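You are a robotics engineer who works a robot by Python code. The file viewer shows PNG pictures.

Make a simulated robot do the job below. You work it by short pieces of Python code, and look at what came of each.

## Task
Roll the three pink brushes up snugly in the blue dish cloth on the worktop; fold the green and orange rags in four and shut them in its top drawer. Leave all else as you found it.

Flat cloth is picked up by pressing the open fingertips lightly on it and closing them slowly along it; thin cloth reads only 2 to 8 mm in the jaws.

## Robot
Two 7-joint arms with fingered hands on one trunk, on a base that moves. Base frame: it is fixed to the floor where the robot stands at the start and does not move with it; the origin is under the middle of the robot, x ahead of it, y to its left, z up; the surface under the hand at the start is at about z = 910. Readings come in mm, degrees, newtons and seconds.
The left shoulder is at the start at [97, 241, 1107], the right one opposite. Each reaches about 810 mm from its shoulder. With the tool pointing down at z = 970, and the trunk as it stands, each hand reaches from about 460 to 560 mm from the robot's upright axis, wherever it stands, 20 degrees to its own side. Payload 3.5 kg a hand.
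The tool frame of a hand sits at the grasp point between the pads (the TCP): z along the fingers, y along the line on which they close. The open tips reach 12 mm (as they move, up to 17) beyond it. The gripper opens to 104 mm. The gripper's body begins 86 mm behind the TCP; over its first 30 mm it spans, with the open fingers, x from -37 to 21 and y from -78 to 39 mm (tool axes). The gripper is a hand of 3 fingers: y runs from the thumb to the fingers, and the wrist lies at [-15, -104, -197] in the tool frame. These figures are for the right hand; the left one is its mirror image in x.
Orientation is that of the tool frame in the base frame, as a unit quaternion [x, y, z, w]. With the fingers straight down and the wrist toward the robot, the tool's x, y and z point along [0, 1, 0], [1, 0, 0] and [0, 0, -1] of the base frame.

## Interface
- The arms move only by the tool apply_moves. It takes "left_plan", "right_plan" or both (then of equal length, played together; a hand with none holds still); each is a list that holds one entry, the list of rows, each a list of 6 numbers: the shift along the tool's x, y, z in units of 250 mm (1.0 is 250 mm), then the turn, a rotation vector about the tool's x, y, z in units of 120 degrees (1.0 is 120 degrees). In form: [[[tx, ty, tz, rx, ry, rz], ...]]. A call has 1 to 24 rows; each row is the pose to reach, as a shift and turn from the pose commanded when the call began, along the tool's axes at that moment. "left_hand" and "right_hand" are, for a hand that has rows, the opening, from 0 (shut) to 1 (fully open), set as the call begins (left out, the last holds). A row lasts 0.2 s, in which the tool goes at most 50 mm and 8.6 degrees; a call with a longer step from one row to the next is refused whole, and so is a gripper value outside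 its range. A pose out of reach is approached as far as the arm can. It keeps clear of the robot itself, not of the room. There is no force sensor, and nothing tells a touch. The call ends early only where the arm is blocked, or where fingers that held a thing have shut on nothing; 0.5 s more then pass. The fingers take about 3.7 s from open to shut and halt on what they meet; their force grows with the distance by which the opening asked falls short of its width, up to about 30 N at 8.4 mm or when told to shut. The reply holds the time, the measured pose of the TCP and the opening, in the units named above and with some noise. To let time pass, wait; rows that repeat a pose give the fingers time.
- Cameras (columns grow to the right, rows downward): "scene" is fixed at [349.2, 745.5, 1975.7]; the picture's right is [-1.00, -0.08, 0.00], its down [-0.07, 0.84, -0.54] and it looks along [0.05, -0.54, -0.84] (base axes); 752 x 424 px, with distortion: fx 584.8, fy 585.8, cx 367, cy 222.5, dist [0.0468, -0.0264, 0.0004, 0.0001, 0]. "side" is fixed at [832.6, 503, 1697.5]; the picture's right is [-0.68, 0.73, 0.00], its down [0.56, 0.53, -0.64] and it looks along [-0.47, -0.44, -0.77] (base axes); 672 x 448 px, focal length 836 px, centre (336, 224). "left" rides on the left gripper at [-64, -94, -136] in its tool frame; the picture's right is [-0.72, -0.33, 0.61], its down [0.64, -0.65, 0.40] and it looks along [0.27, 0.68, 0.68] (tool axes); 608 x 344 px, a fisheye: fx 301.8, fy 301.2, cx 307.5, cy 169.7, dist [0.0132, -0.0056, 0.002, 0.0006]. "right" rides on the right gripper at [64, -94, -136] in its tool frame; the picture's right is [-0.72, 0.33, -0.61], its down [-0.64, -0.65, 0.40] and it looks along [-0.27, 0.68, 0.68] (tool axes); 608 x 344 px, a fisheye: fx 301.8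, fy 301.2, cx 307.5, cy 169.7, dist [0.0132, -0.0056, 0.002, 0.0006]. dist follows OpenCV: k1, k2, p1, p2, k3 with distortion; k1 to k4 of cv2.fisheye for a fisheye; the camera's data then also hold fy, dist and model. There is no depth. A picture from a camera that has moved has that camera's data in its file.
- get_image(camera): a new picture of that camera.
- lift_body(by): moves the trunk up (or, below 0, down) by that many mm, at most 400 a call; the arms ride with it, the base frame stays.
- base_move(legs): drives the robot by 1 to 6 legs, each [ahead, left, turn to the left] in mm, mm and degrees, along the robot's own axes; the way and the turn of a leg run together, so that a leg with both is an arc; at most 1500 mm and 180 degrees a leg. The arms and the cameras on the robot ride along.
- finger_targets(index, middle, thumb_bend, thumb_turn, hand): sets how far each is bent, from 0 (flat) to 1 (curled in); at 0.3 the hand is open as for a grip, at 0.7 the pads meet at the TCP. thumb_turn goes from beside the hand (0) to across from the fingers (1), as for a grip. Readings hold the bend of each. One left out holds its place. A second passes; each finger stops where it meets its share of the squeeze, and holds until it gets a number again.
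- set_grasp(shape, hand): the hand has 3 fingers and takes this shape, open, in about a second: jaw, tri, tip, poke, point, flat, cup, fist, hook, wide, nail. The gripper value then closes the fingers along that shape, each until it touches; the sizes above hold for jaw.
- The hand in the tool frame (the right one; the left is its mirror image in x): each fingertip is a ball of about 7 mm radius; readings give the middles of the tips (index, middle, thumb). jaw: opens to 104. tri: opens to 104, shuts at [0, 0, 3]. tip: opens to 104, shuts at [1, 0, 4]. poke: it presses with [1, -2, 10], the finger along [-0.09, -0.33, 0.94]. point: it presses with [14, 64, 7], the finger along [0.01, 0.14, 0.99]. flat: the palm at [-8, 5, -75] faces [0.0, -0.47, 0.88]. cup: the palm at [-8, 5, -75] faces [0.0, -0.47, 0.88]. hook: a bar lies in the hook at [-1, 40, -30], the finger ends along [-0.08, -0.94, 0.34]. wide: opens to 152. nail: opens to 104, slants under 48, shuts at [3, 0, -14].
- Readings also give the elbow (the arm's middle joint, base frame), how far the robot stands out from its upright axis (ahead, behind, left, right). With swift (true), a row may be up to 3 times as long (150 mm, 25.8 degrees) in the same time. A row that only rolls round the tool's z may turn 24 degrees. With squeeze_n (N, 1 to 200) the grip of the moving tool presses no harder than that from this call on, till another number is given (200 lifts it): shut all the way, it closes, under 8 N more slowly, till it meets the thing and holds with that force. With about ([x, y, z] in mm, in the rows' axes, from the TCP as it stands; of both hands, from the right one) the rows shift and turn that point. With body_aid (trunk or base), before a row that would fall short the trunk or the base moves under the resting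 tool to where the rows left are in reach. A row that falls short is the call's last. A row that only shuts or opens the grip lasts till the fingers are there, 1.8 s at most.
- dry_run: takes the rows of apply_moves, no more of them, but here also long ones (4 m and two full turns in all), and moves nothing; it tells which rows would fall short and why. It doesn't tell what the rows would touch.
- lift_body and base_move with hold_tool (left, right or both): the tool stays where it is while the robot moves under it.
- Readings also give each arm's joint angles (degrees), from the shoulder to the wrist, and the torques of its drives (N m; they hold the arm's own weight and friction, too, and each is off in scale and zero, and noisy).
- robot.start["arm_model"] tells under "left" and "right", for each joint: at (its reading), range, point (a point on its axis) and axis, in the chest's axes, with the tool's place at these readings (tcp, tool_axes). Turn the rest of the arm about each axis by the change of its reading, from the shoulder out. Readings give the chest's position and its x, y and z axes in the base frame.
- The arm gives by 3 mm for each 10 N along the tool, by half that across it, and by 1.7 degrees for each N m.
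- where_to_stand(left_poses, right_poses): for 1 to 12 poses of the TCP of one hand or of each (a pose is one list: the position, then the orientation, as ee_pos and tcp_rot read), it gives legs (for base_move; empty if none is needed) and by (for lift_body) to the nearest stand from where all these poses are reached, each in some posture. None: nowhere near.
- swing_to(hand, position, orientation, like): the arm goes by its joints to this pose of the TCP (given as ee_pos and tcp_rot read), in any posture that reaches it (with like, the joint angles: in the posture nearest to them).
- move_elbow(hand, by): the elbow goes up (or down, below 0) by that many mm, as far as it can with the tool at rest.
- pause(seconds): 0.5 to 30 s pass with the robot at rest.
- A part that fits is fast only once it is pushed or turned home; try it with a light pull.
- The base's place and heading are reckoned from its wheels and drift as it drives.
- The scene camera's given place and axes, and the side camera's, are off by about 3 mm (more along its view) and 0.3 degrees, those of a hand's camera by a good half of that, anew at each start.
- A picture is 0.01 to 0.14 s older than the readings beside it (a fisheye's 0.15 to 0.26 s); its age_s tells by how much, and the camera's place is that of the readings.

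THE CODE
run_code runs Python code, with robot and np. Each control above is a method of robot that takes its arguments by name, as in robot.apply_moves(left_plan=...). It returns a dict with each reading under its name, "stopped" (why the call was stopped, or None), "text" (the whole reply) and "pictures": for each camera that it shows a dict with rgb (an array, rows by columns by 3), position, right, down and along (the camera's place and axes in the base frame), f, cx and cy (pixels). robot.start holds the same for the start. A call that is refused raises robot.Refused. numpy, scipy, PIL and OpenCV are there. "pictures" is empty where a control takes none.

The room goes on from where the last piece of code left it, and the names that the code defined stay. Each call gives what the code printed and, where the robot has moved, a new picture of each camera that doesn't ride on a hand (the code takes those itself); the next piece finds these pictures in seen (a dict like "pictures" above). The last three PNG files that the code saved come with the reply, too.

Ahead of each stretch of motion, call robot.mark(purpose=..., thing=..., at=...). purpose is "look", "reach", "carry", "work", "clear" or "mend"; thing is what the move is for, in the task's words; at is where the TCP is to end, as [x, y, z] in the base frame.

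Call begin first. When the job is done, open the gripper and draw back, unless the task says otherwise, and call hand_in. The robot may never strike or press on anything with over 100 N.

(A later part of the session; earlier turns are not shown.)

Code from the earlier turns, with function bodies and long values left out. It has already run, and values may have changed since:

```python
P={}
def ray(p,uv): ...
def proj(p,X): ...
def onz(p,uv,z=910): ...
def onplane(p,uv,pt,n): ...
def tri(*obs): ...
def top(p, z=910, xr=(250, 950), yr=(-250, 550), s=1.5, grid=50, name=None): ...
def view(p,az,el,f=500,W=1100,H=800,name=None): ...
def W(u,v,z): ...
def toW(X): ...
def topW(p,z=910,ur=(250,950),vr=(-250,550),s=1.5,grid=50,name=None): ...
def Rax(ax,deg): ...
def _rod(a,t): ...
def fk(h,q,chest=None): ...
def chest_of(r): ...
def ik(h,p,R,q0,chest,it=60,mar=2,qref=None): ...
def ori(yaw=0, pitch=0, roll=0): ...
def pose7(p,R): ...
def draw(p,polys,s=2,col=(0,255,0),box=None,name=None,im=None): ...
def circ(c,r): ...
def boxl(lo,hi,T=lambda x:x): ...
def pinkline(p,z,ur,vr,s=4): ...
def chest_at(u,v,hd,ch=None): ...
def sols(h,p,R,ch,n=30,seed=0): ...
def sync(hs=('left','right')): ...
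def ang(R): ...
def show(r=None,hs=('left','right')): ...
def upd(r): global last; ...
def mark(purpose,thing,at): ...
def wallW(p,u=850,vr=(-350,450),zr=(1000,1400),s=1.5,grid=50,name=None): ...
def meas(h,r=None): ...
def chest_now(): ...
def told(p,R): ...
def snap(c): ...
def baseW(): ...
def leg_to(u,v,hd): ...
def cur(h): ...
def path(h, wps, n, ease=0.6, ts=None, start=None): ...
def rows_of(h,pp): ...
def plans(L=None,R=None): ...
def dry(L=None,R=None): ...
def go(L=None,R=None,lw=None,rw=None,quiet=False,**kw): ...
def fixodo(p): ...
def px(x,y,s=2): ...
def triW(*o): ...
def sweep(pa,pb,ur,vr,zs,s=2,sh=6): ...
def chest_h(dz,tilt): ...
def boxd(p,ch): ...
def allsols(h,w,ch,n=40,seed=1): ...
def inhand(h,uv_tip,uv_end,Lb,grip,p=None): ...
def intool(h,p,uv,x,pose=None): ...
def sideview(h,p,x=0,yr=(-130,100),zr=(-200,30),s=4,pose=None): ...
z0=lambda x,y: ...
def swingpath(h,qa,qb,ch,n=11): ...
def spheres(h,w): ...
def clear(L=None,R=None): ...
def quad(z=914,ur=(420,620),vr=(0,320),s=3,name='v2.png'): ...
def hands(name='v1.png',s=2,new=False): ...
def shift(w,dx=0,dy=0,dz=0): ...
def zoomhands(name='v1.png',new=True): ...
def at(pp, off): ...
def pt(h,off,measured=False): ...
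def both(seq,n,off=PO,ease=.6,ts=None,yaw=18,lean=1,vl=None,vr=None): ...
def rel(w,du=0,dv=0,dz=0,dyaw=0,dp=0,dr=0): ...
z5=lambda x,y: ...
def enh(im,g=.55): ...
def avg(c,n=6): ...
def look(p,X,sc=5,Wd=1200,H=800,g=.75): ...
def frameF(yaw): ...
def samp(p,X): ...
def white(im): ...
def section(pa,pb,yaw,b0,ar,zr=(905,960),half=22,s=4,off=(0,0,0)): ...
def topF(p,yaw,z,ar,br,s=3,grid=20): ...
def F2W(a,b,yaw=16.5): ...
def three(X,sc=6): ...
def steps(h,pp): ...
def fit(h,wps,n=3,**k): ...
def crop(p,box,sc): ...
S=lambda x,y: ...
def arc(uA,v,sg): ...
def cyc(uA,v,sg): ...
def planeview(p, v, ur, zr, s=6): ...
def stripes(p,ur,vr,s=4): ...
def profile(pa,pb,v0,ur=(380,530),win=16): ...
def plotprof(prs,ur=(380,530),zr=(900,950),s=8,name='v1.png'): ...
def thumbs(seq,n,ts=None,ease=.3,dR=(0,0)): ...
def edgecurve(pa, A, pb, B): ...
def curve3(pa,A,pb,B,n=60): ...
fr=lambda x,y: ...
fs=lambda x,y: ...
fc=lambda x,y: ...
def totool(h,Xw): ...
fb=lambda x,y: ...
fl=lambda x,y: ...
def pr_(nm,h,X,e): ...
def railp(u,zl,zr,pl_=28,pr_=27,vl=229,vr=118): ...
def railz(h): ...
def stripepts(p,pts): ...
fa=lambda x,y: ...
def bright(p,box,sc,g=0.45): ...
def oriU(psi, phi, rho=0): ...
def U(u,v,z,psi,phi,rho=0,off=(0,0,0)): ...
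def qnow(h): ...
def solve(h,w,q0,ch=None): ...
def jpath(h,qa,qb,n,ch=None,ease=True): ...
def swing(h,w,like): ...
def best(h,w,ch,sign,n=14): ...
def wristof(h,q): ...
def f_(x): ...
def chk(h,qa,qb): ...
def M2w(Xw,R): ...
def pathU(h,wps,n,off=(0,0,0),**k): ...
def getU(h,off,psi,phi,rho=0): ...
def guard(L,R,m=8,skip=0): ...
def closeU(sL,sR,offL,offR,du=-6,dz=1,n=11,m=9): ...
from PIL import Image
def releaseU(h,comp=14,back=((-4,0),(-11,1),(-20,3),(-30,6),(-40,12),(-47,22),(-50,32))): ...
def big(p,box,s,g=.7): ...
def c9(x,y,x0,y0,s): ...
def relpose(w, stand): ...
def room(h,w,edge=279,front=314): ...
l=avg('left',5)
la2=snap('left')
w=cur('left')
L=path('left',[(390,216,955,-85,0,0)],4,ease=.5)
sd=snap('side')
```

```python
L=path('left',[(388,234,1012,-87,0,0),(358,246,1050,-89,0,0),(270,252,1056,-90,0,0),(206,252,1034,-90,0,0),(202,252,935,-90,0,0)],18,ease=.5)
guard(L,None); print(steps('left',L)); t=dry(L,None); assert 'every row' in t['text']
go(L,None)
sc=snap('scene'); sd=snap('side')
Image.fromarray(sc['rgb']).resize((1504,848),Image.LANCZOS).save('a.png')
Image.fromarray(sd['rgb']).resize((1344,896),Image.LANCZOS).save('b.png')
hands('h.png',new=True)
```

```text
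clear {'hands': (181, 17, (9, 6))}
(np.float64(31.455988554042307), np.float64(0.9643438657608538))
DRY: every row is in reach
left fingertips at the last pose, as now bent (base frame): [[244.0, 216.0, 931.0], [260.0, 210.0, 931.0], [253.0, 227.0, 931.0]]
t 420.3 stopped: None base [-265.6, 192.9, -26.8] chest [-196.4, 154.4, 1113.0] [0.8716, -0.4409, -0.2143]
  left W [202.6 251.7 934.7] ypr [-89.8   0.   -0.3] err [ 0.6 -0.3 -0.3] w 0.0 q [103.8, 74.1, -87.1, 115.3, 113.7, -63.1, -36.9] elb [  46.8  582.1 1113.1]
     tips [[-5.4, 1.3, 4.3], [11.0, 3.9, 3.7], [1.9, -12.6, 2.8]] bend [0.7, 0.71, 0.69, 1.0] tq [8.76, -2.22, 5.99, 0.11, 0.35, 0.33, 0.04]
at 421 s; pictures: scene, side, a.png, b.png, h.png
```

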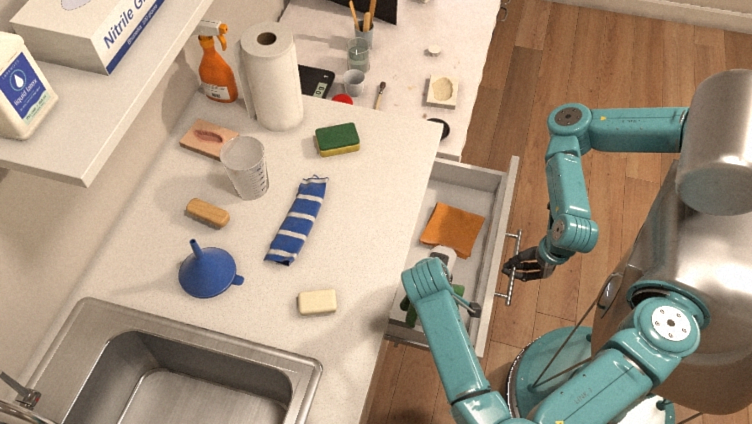

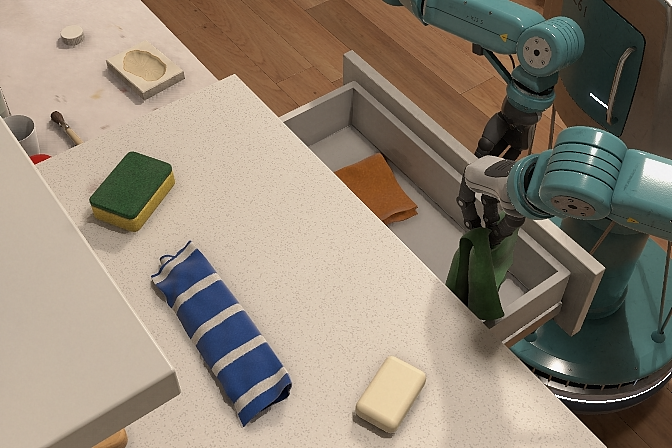

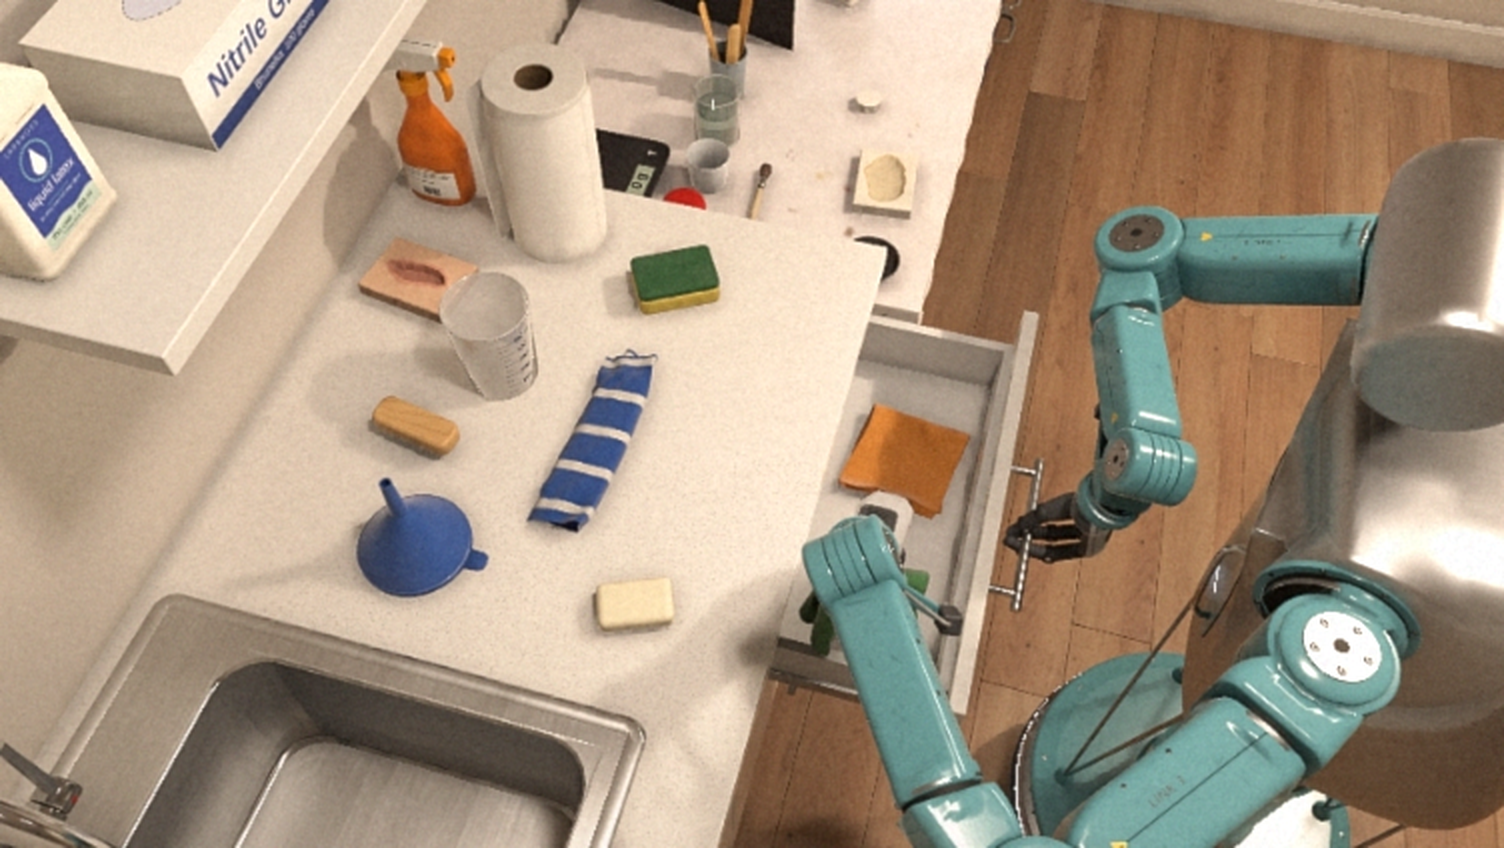

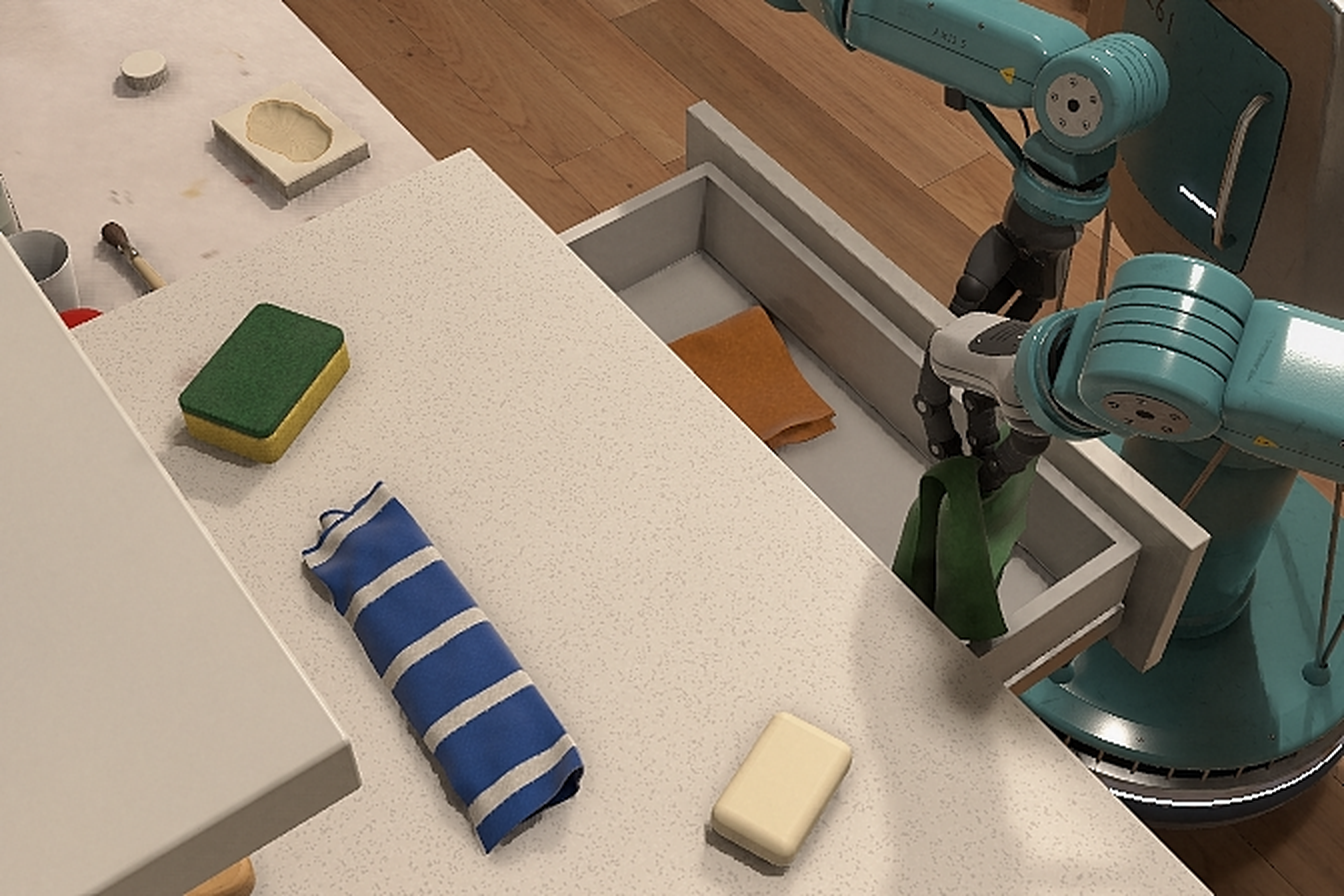

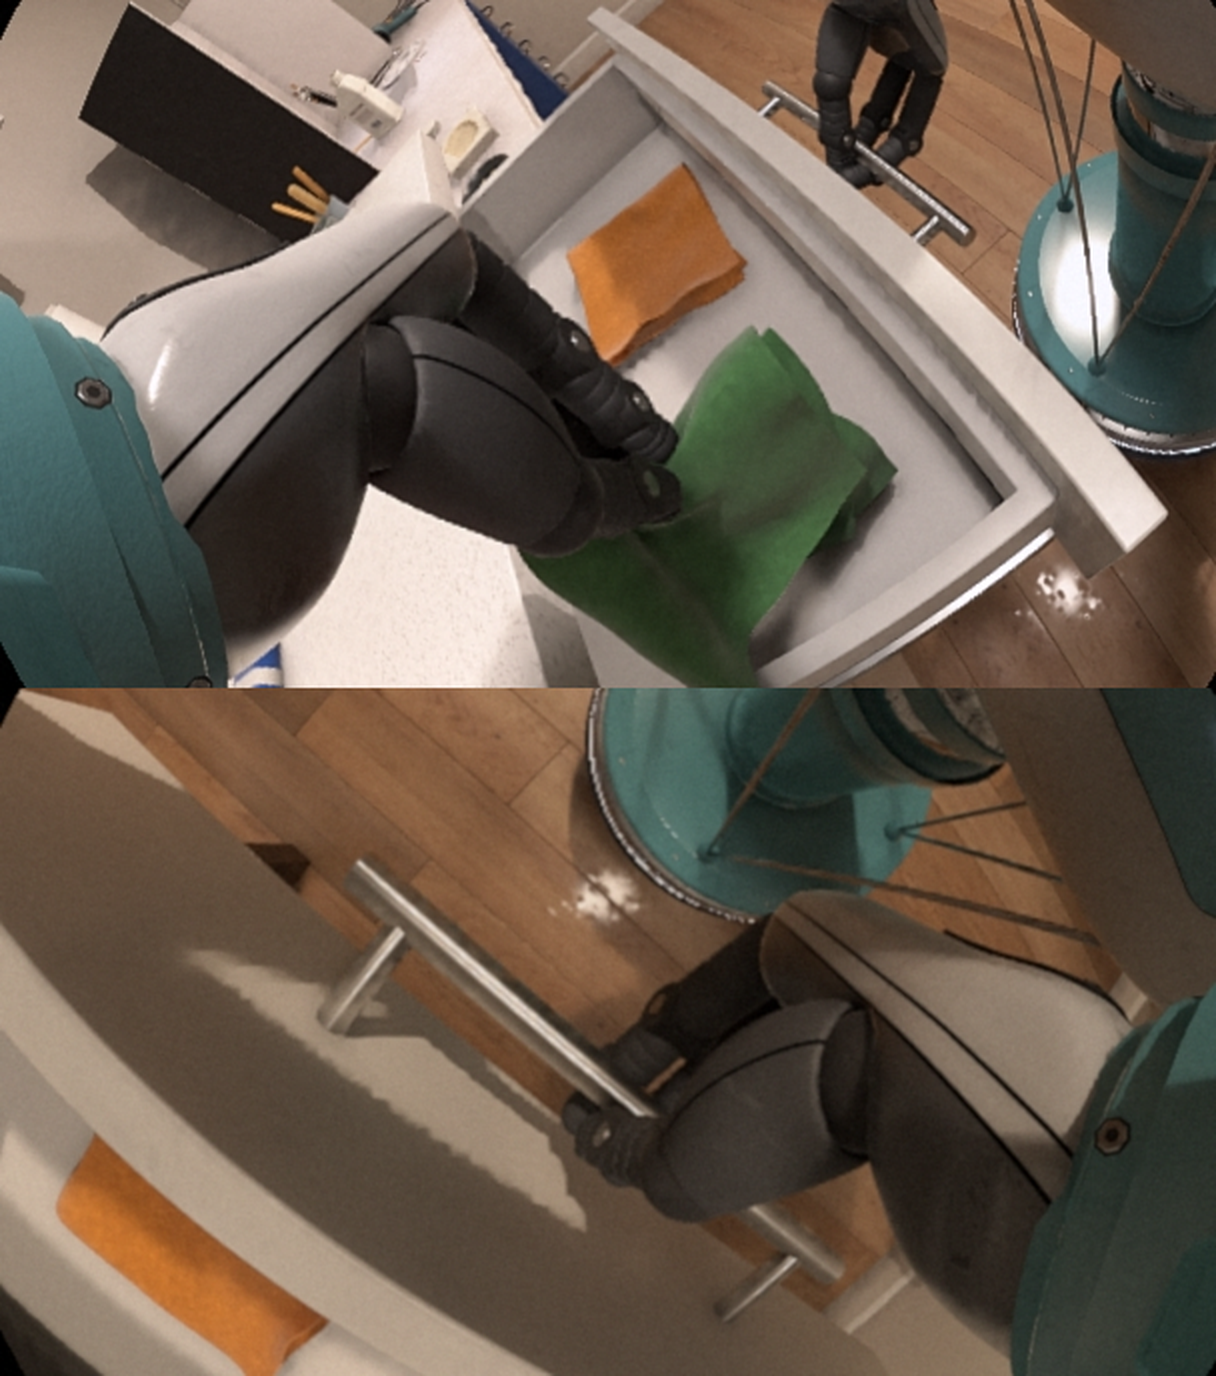

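```python
l=P['left']; sc=avg('scene',4); sd=avg('side',3)
print('top far corner',triW((sd,px(1003,636)),(sc,px(825,653))))
for zz in (800,815,830): print(zz,'lower far',toW(onz(sc,px(800,617),zz)).round(),'near low',toW(onz(l,px(897,470),zz)).round(),'side edge',toW(onz(sd,px(893,570),zz+30)).round())
print('top near corner',triW((l,px(866,466)),(sd,px(1026,527))))
Image.fromarray(np.hstack([big(sc,(385,270,485,350),8,.6),big(sd,(430,215,530,335),8,.55)[:640]])).save('a.png')
Image.fromarray(big(sd,(430,210,540,335),9,.5)).save('b.png')
```

```text
top far corner (array([241.7, 322.2, 862.2]), [1.7, 1.7])
800 lower far [280. 260. 800.] near low [150. 256. 800.] side edge [246. 234. 830.]
815 lower far [279. 267. 815.] near low [150. 261. 815.] side edge [254. 241. 845.]
830 lower far [278. 274. 830.] near low [149. 266. 830.] side edge [262. 248. 860.]
top near corner (array([157.8, 260.1, 836.9]), [1.6, 1.6])
at 421 s; pictures: a.png, b.png
```

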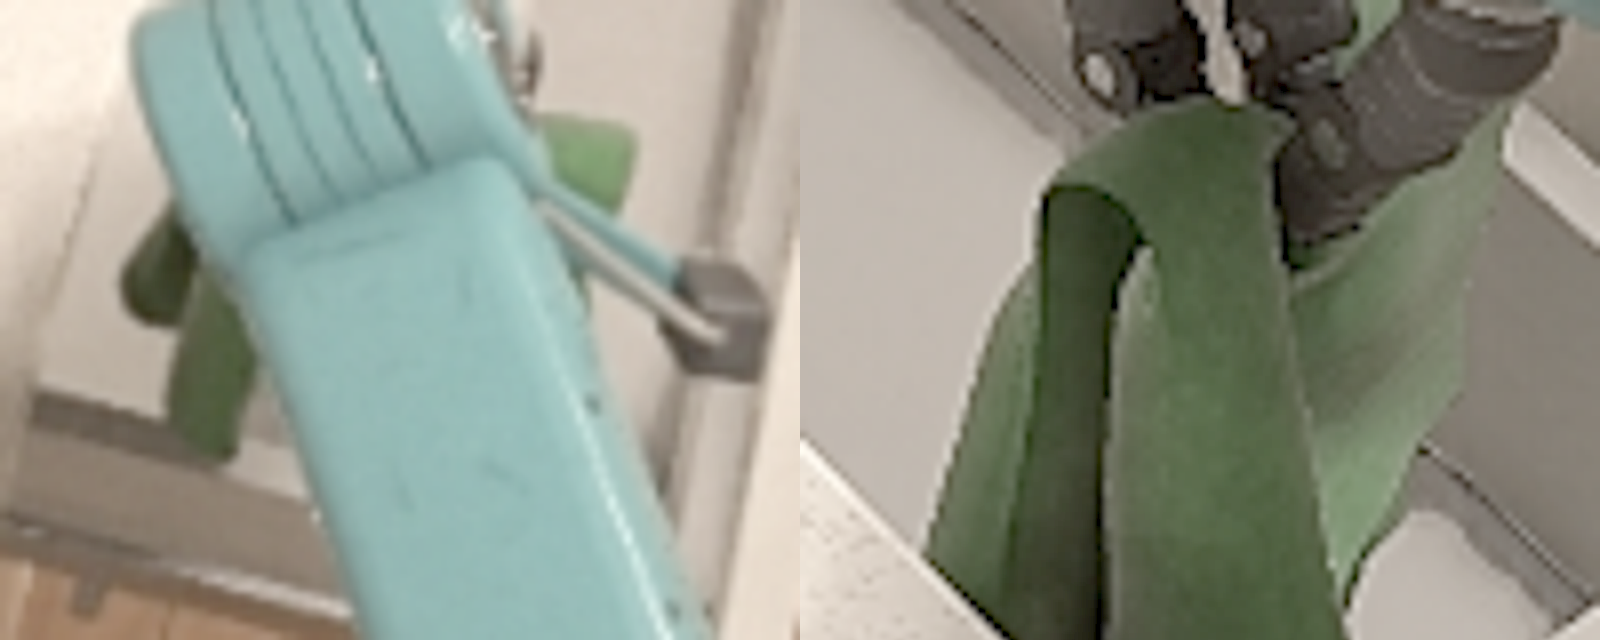

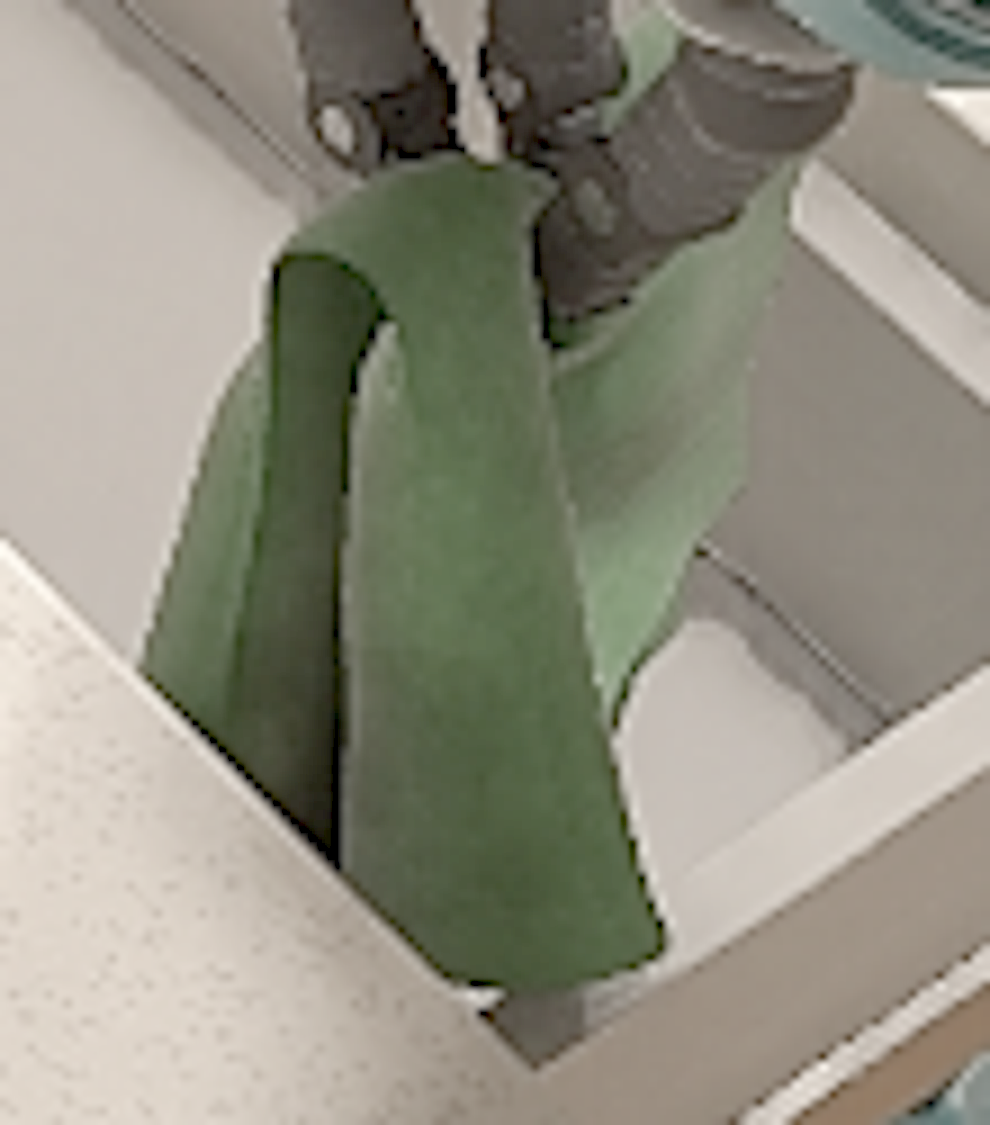

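```python
L=path('left',[(202,238,908,-90,-4,0),(202,200,886,-90,-8,0),(202,165,852,-90,-12,0),(202,138,814,-90,-15,0),(202,124,791,-90,-15,0)],13,ease=.5)
print(clear(L,None).get('hands'),steps('left',L)); t=dry(L,None); assert 'every row' in t['text']
mark('carry','green rag',W(*L[-1][:3]))
go(L,None)
sc=snap('scene'); sd=snap('side')
Image.fromarray(sd['rgb']).resize((1344,896),Image.LANCZOS).save('b.png')
hands('h.png',new=True)
quad(772,(90,330),(20,340),2.5)
```

```text
clear {'hands': (103, 12, (0, 3))}
(103, 12, (0, 3)) (np.float64(19.61133097725688), np.float64(1.6417315198316786))
DRY: every row is in reach
left fingertips at the last pose, as now bent (base frame): [[220.0, 91.0, 787.0], [236.0, 85.0, 786.0], [229.0, 102.0, 791.0]]
t 424.2 stopped: None base [-265.6, 192.9, -26.8] chest [-196.3, 154.6, 1113.1] [0.8716, -0.4409, -0.2142]
  left W [202.4 123.4 791.3] ypr [-90.1 -14.8  -0. ] err [ 0.4 -0.6  0.3] w 0.0 q [95.9, 40.9, -100.6, 103.8, 86.0, -55.1, -11.5] elb [ 146.7  442.3 1076. ]
     tips [[-5.4, 1.3, 4.3], [11.0, 3.9, 3.7], [1.9, -12.6, 2.8]] bend [0.7, 0.71, 0.69, 1.0] tq [11.69, -0.93, 5.83, 1.07, -0.03, 0.35, 0.0]
at 424 s; pictures: scene, side, b.png, h.png, v2.png
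```

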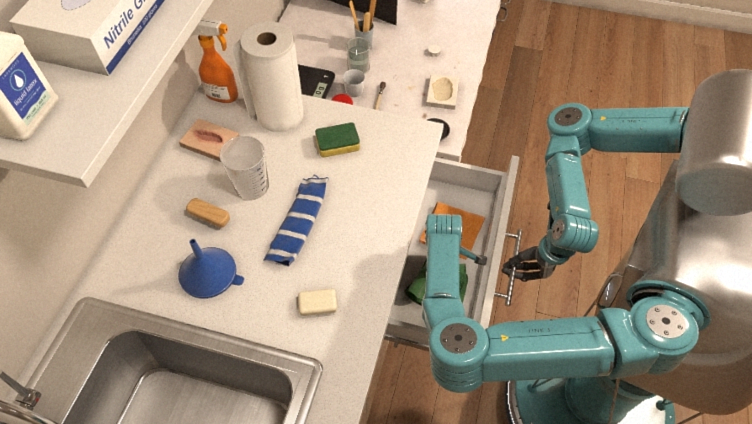

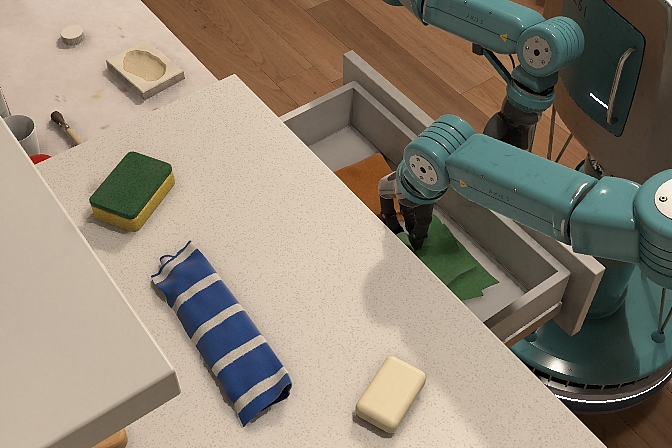

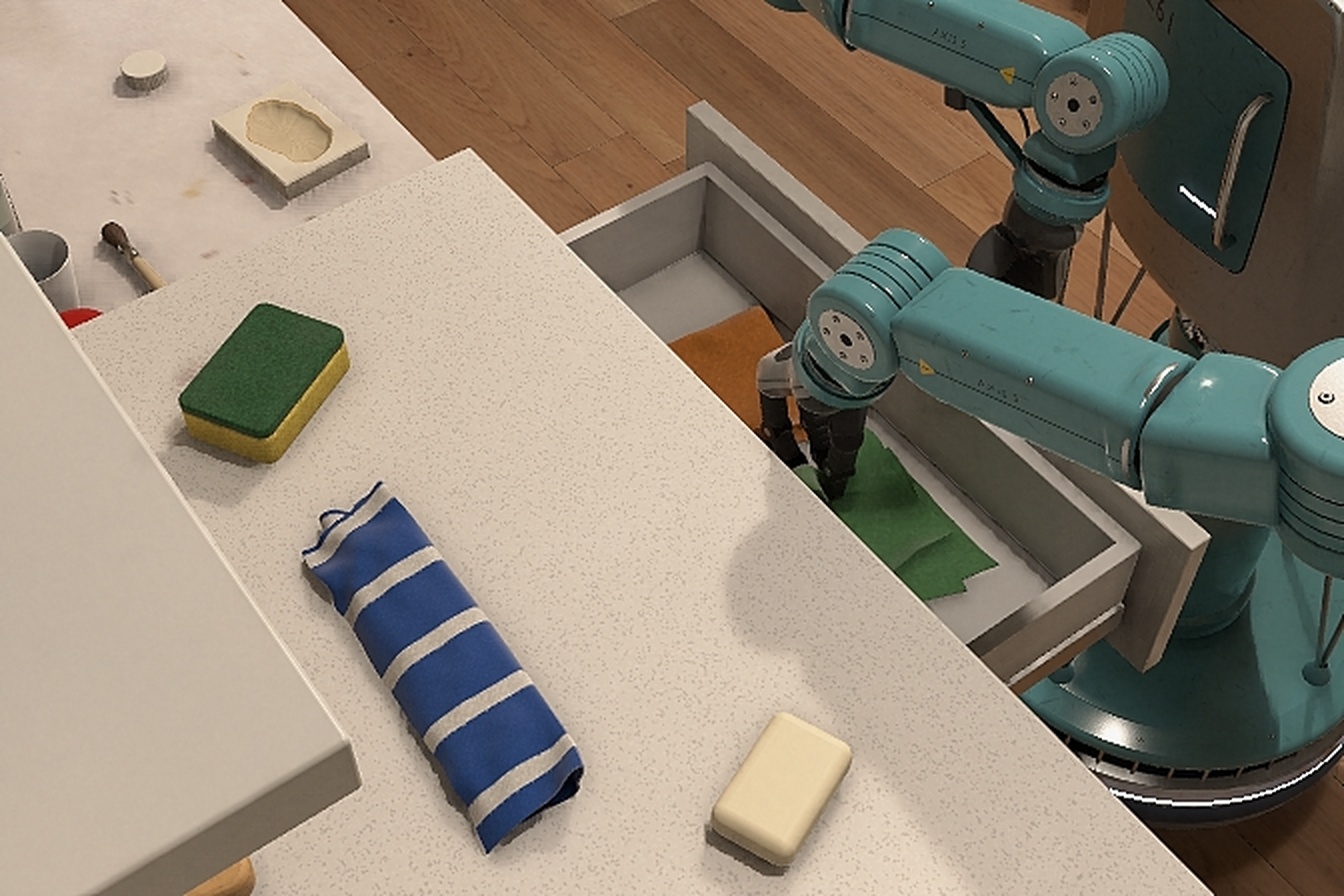

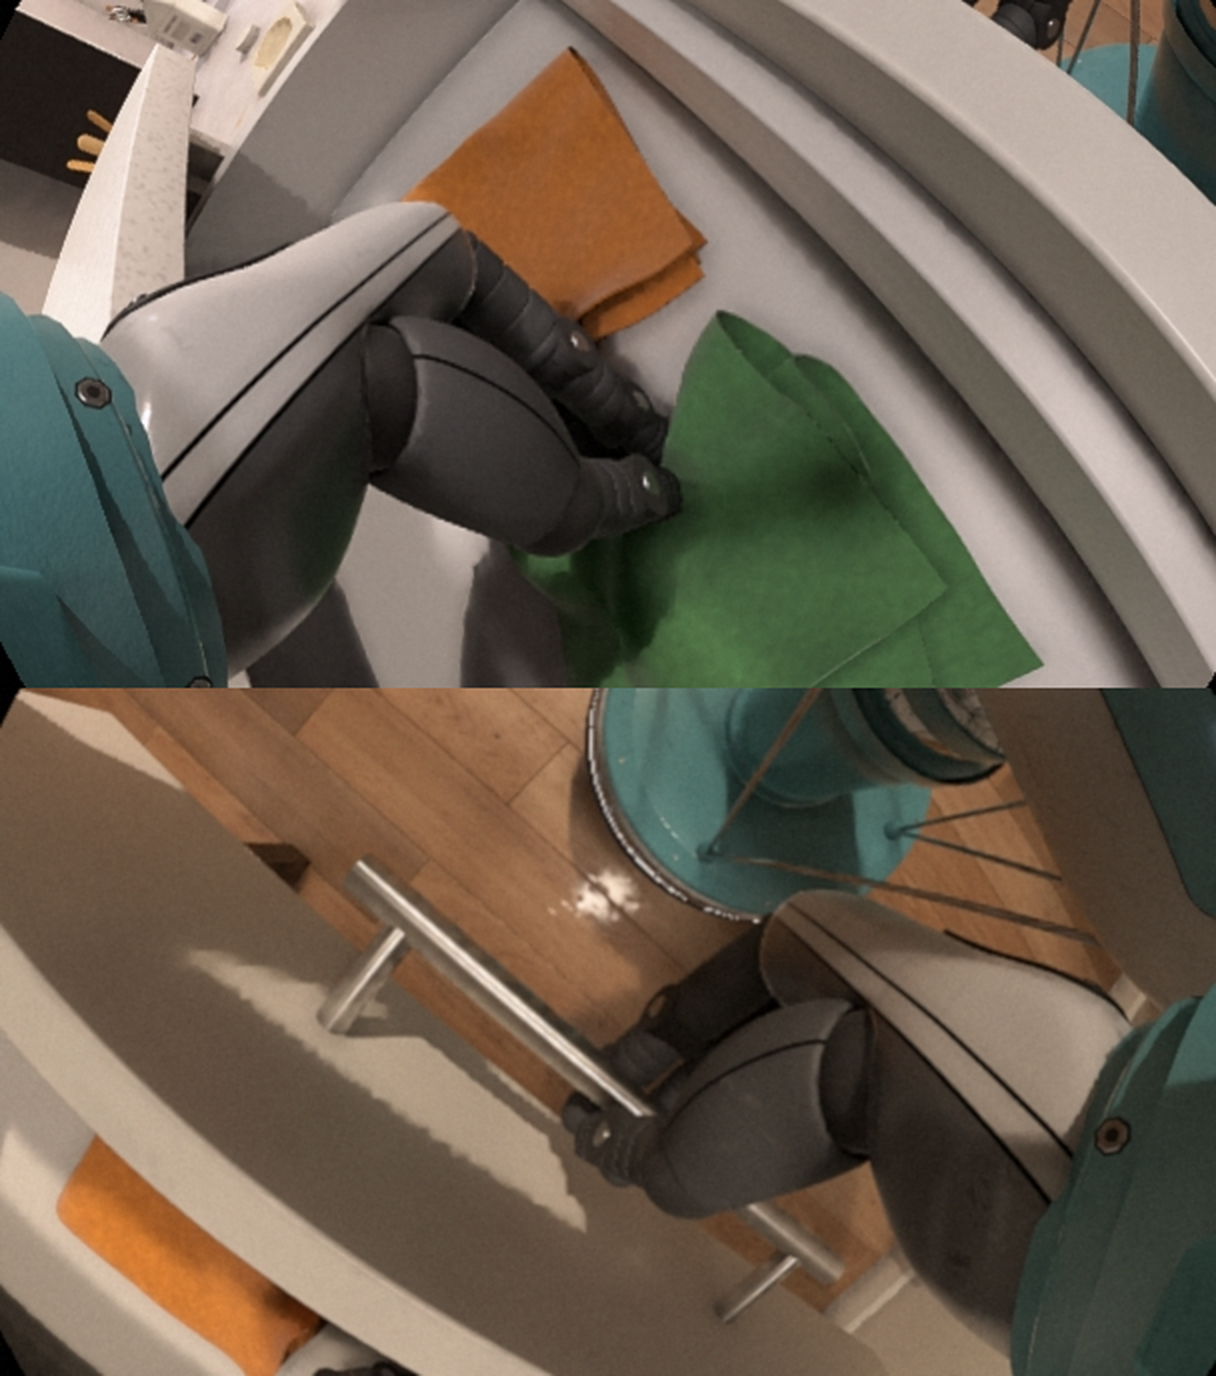

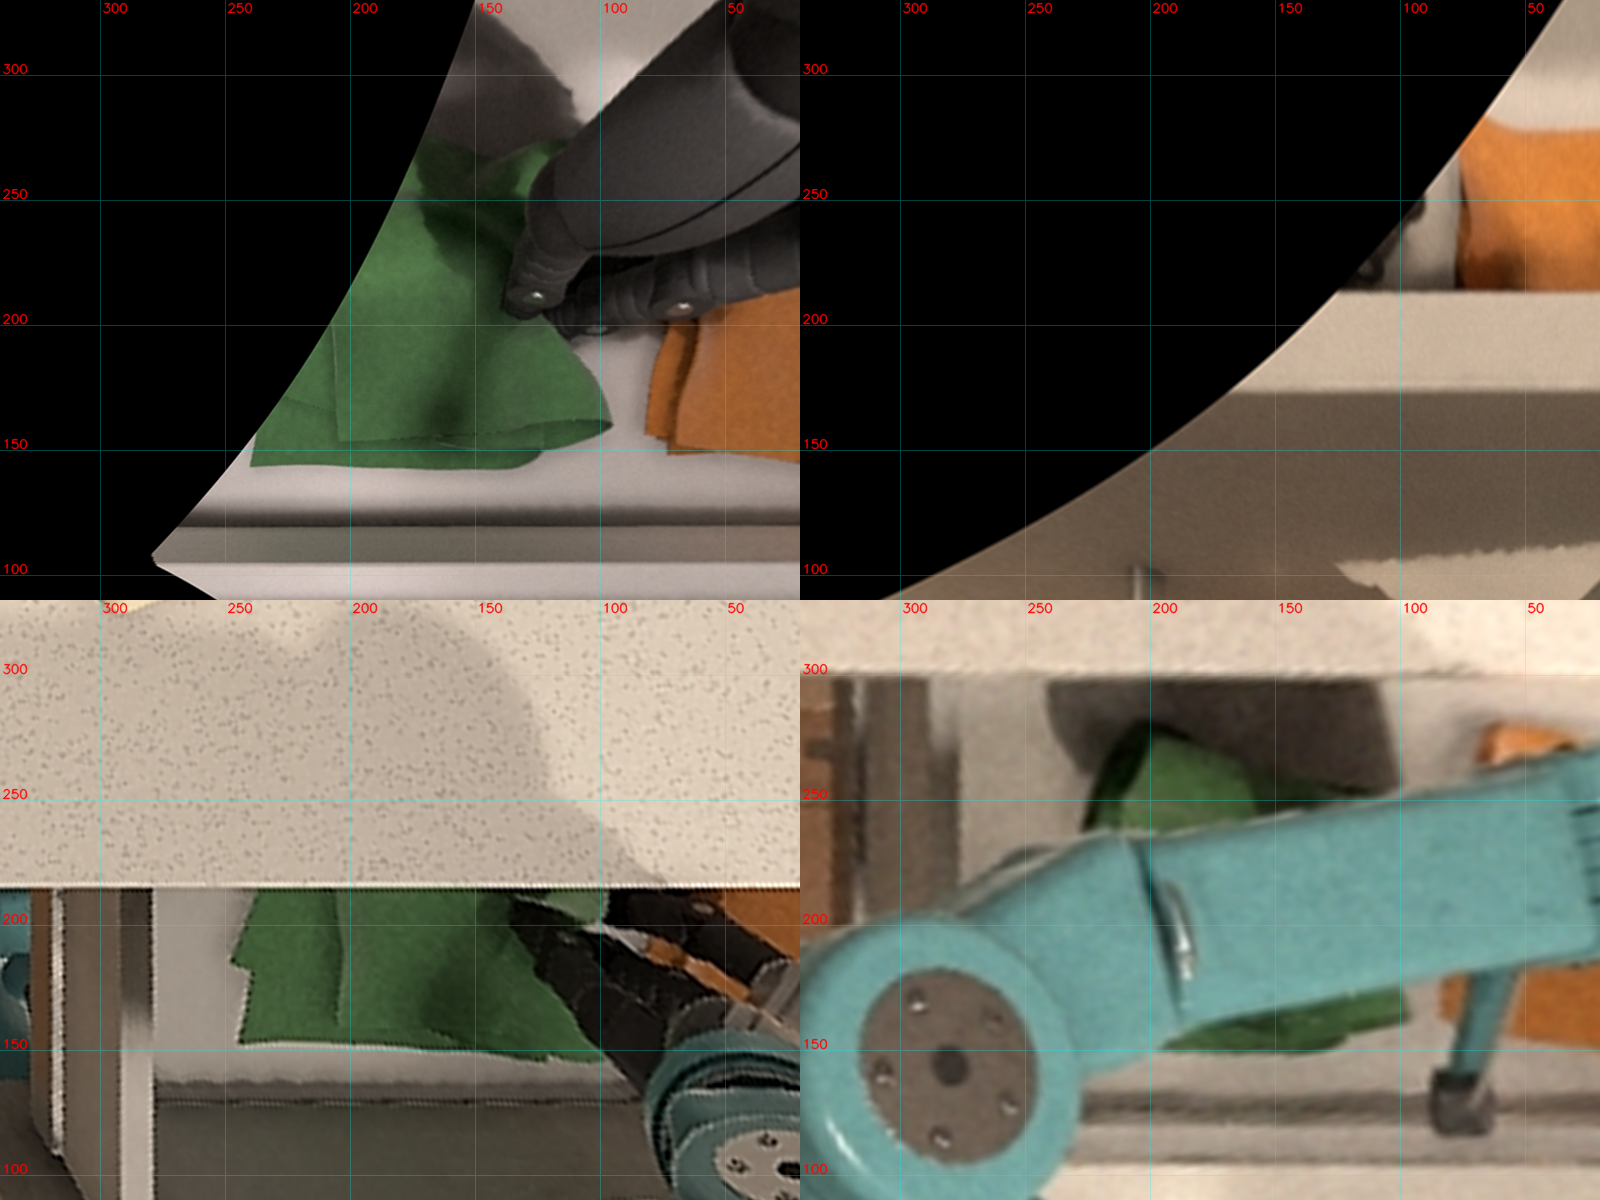

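```python
show()
hands('h.png',new=True)
snap('scene'); snap('side')
quad(772,(90,330),(20,340),2.5)
```

```text
t 424.2 stopped: None base [-265.6, 192.9, -26.8] chest [-196.3, 154.6, 1113.1] [0.8716, -0.4409, -0.2142]
  left W [202.4 123.4 791.3] ypr [-90.1 -14.8  -0. ] err [ 0.4 -0.6  0.3] w 0.0 q [95.9, 40.9, -100.6, 103.8, 86.0, -55.1, -11.5] elb [ 146.7  442.3 1076. ]
     tips [[-5.4, 1.3, 4.3], [11.0, 3.9, 3.7], [1.9, -12.6, 2.8]] bend [0.7, 0.71, 0.69, 1.0] tq [11.69, -0.93, 5.83, 1.07, -0.03, 0.35, 0.0]
  right W [ 66.3  91.8 800.8] ypr [179.9 -52.3  -0.3] err [ 1.1 -0.2 -1. ] w 0.0 q [79.7, -1.1, -96.0, 116.2, 52.1, -97.9, -80.4] elb [   5. -165.  990.]
     tips [[6.7, 7.4, 4.0], [-10.7, 0.6, 1.6], [1.3, 2.0, 0.1]] bend [0.69, 0.72, 0.76, 1.0] tq [12.41, -3.7, 7.8, 3.56, -0.75, -0.46, -0.08]
at 424 s; pictures: h.png, v2.png
```

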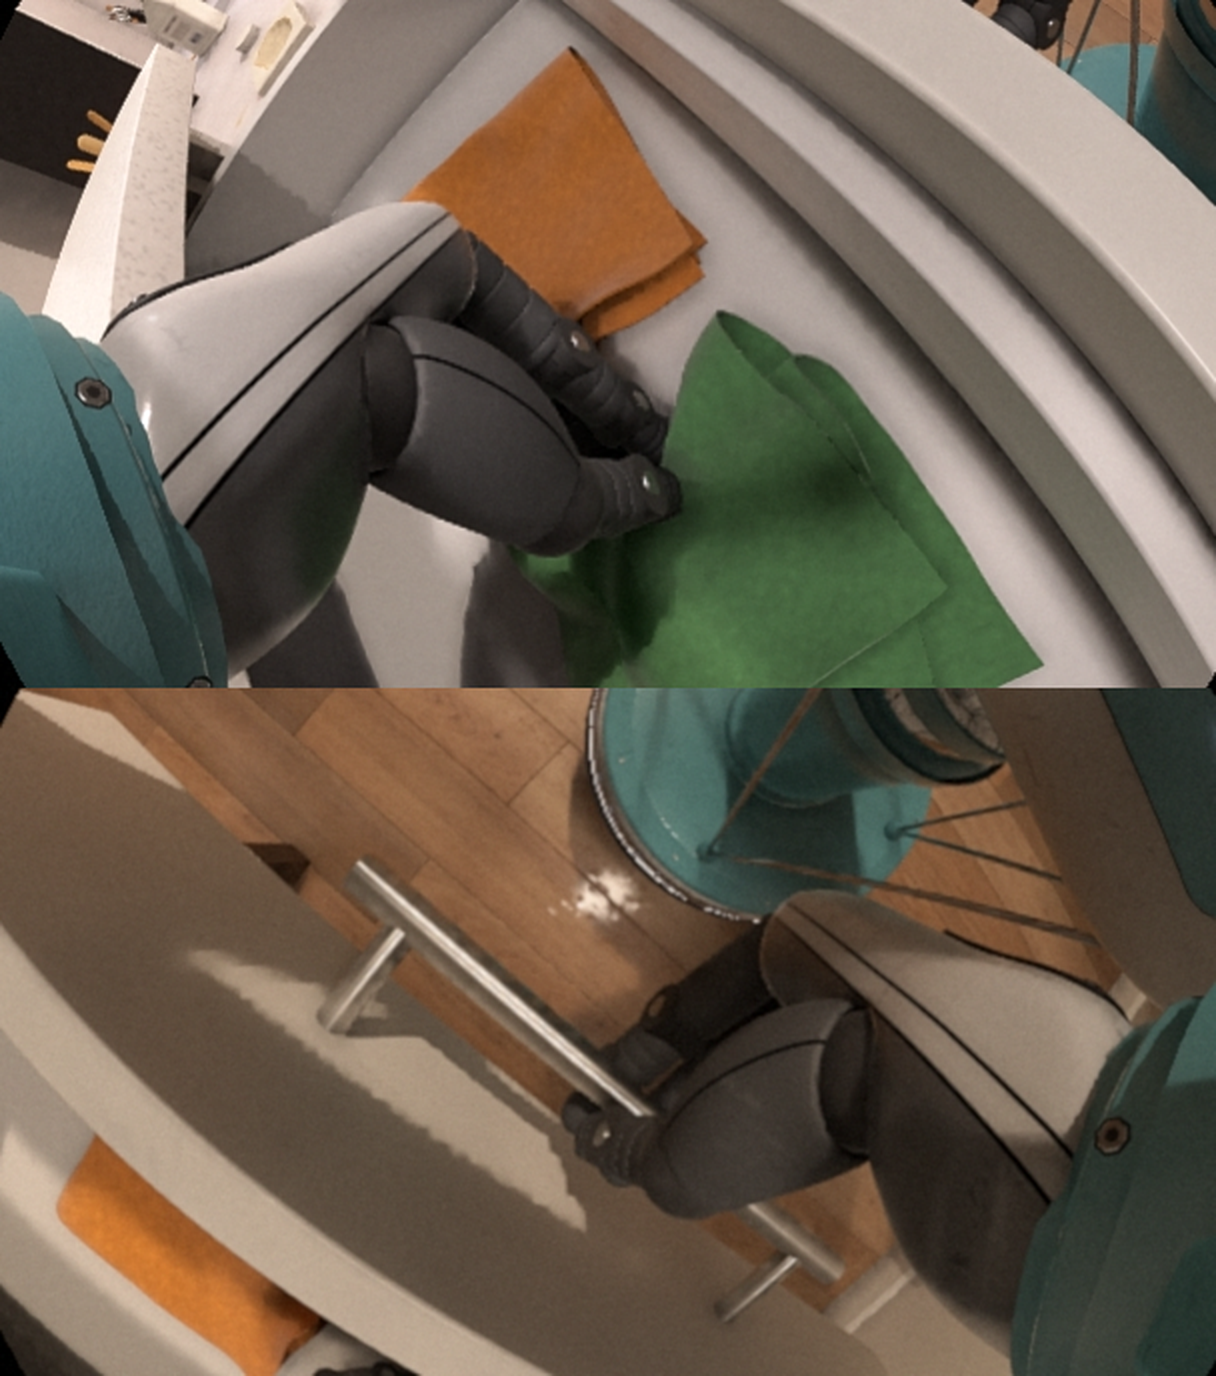

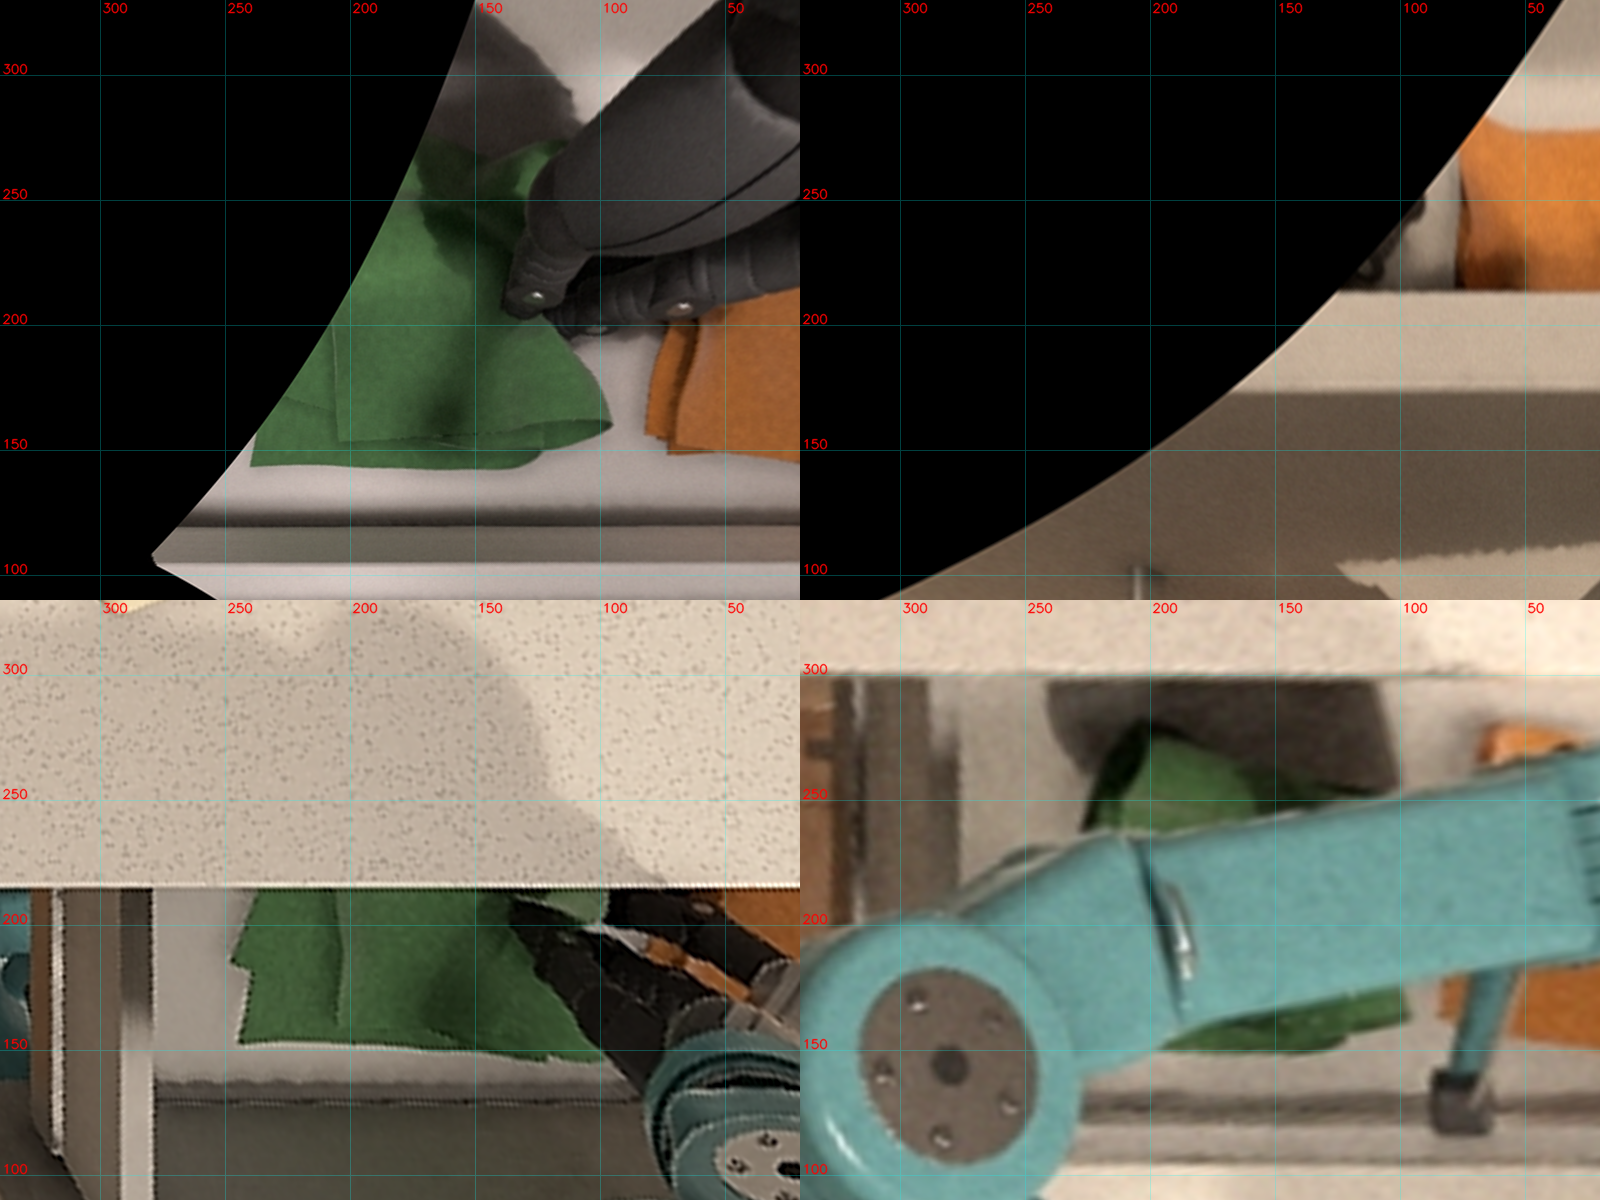

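```python
w0=cur('left'); print(w0)
L1=np.array([shift(w0,dy=-d) for d in (1,3,5,7)])
L2=path('left',[(203,140,830,-90,-14,0),(205,195,905,-90,-8,0)],6,start=L1[-1])
L=np.vstack([L1,L2]); print(steps('left',L)); print(dry(L,None)['text'][:300])
print([np.round(room('left',w,280,315),0) if False else None for w in L[:1]])
```

```text
[202. 124. 791. -90. -15.   0.]
(np.float64(28.48243718601708), np.float64(1.7940695022412132))
DRY: every row is in reach
left fingertips at the last pose, as now bent (base frame): [[236.0, 160.0, 901.0], [252.0, 154.0, 900.0], [245.0, 171.0, 904.0]]
every row is in reach
left fingertips at the last pose, as now bent (base frame): [[236.0, 160.0, 901.0], [252.0, 154.0, 900.0], [245.0, 171.0, 904.0]]
[None]
at 424 s; pictures: scene, side
```

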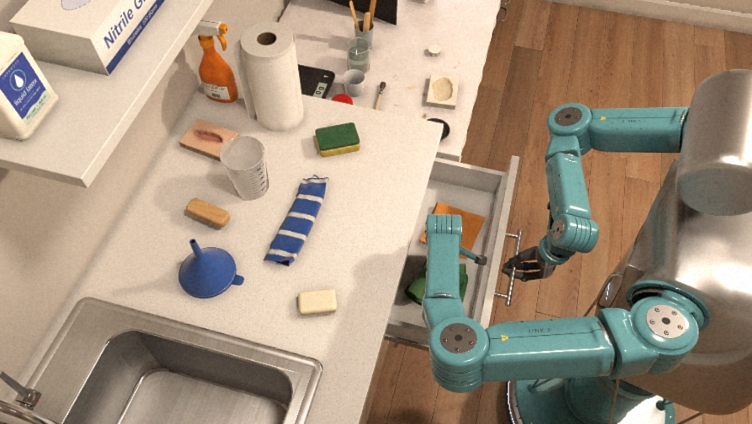

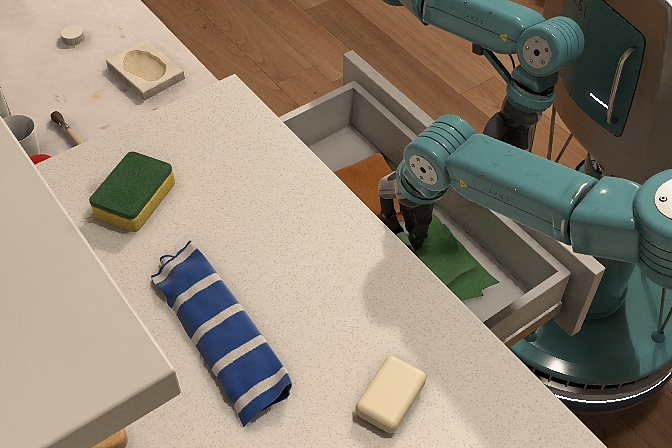

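```python
print(min(room('left',w)[0].min() for w in L))
mark('clear','green rag',W(*L[-1][:3]))
go(L=L,lw=28,squeeze_n=14)
robot.pause(seconds=0.5) if False else None
hands('h.png',new=True)
quad(772,(90,330),(20,340),2.5)
```

```text
31.0
t 427.3 stopped: None base [-265.6, 192.9, -26.8] chest [-196.5, 154.6, 1113.5] [0.8717, -0.441, -0.2138]
  left W [205.4 195.5 905. ] ypr [-90.3  -8.1  -0.1] err [0.4 0.5 0. ] w 26.7 q [104.6, 59.9, -91.6, 113.7, 102.1, -63.0, -23.0] elb [  99.6  529.  1115. ]
     tips [[-6.8, 21.4, 5.1], [10.5, 21.3, 3.5], [-0.1, -21.5, 3.0]] bend [0.59, 0.59, 0.6, 1.0] tq [10.18, -2.08, 5.79, -0.08, 0.17, 0.25, 0.04]
at 427 s; pictures: scene, side, h.png, v2.png
```

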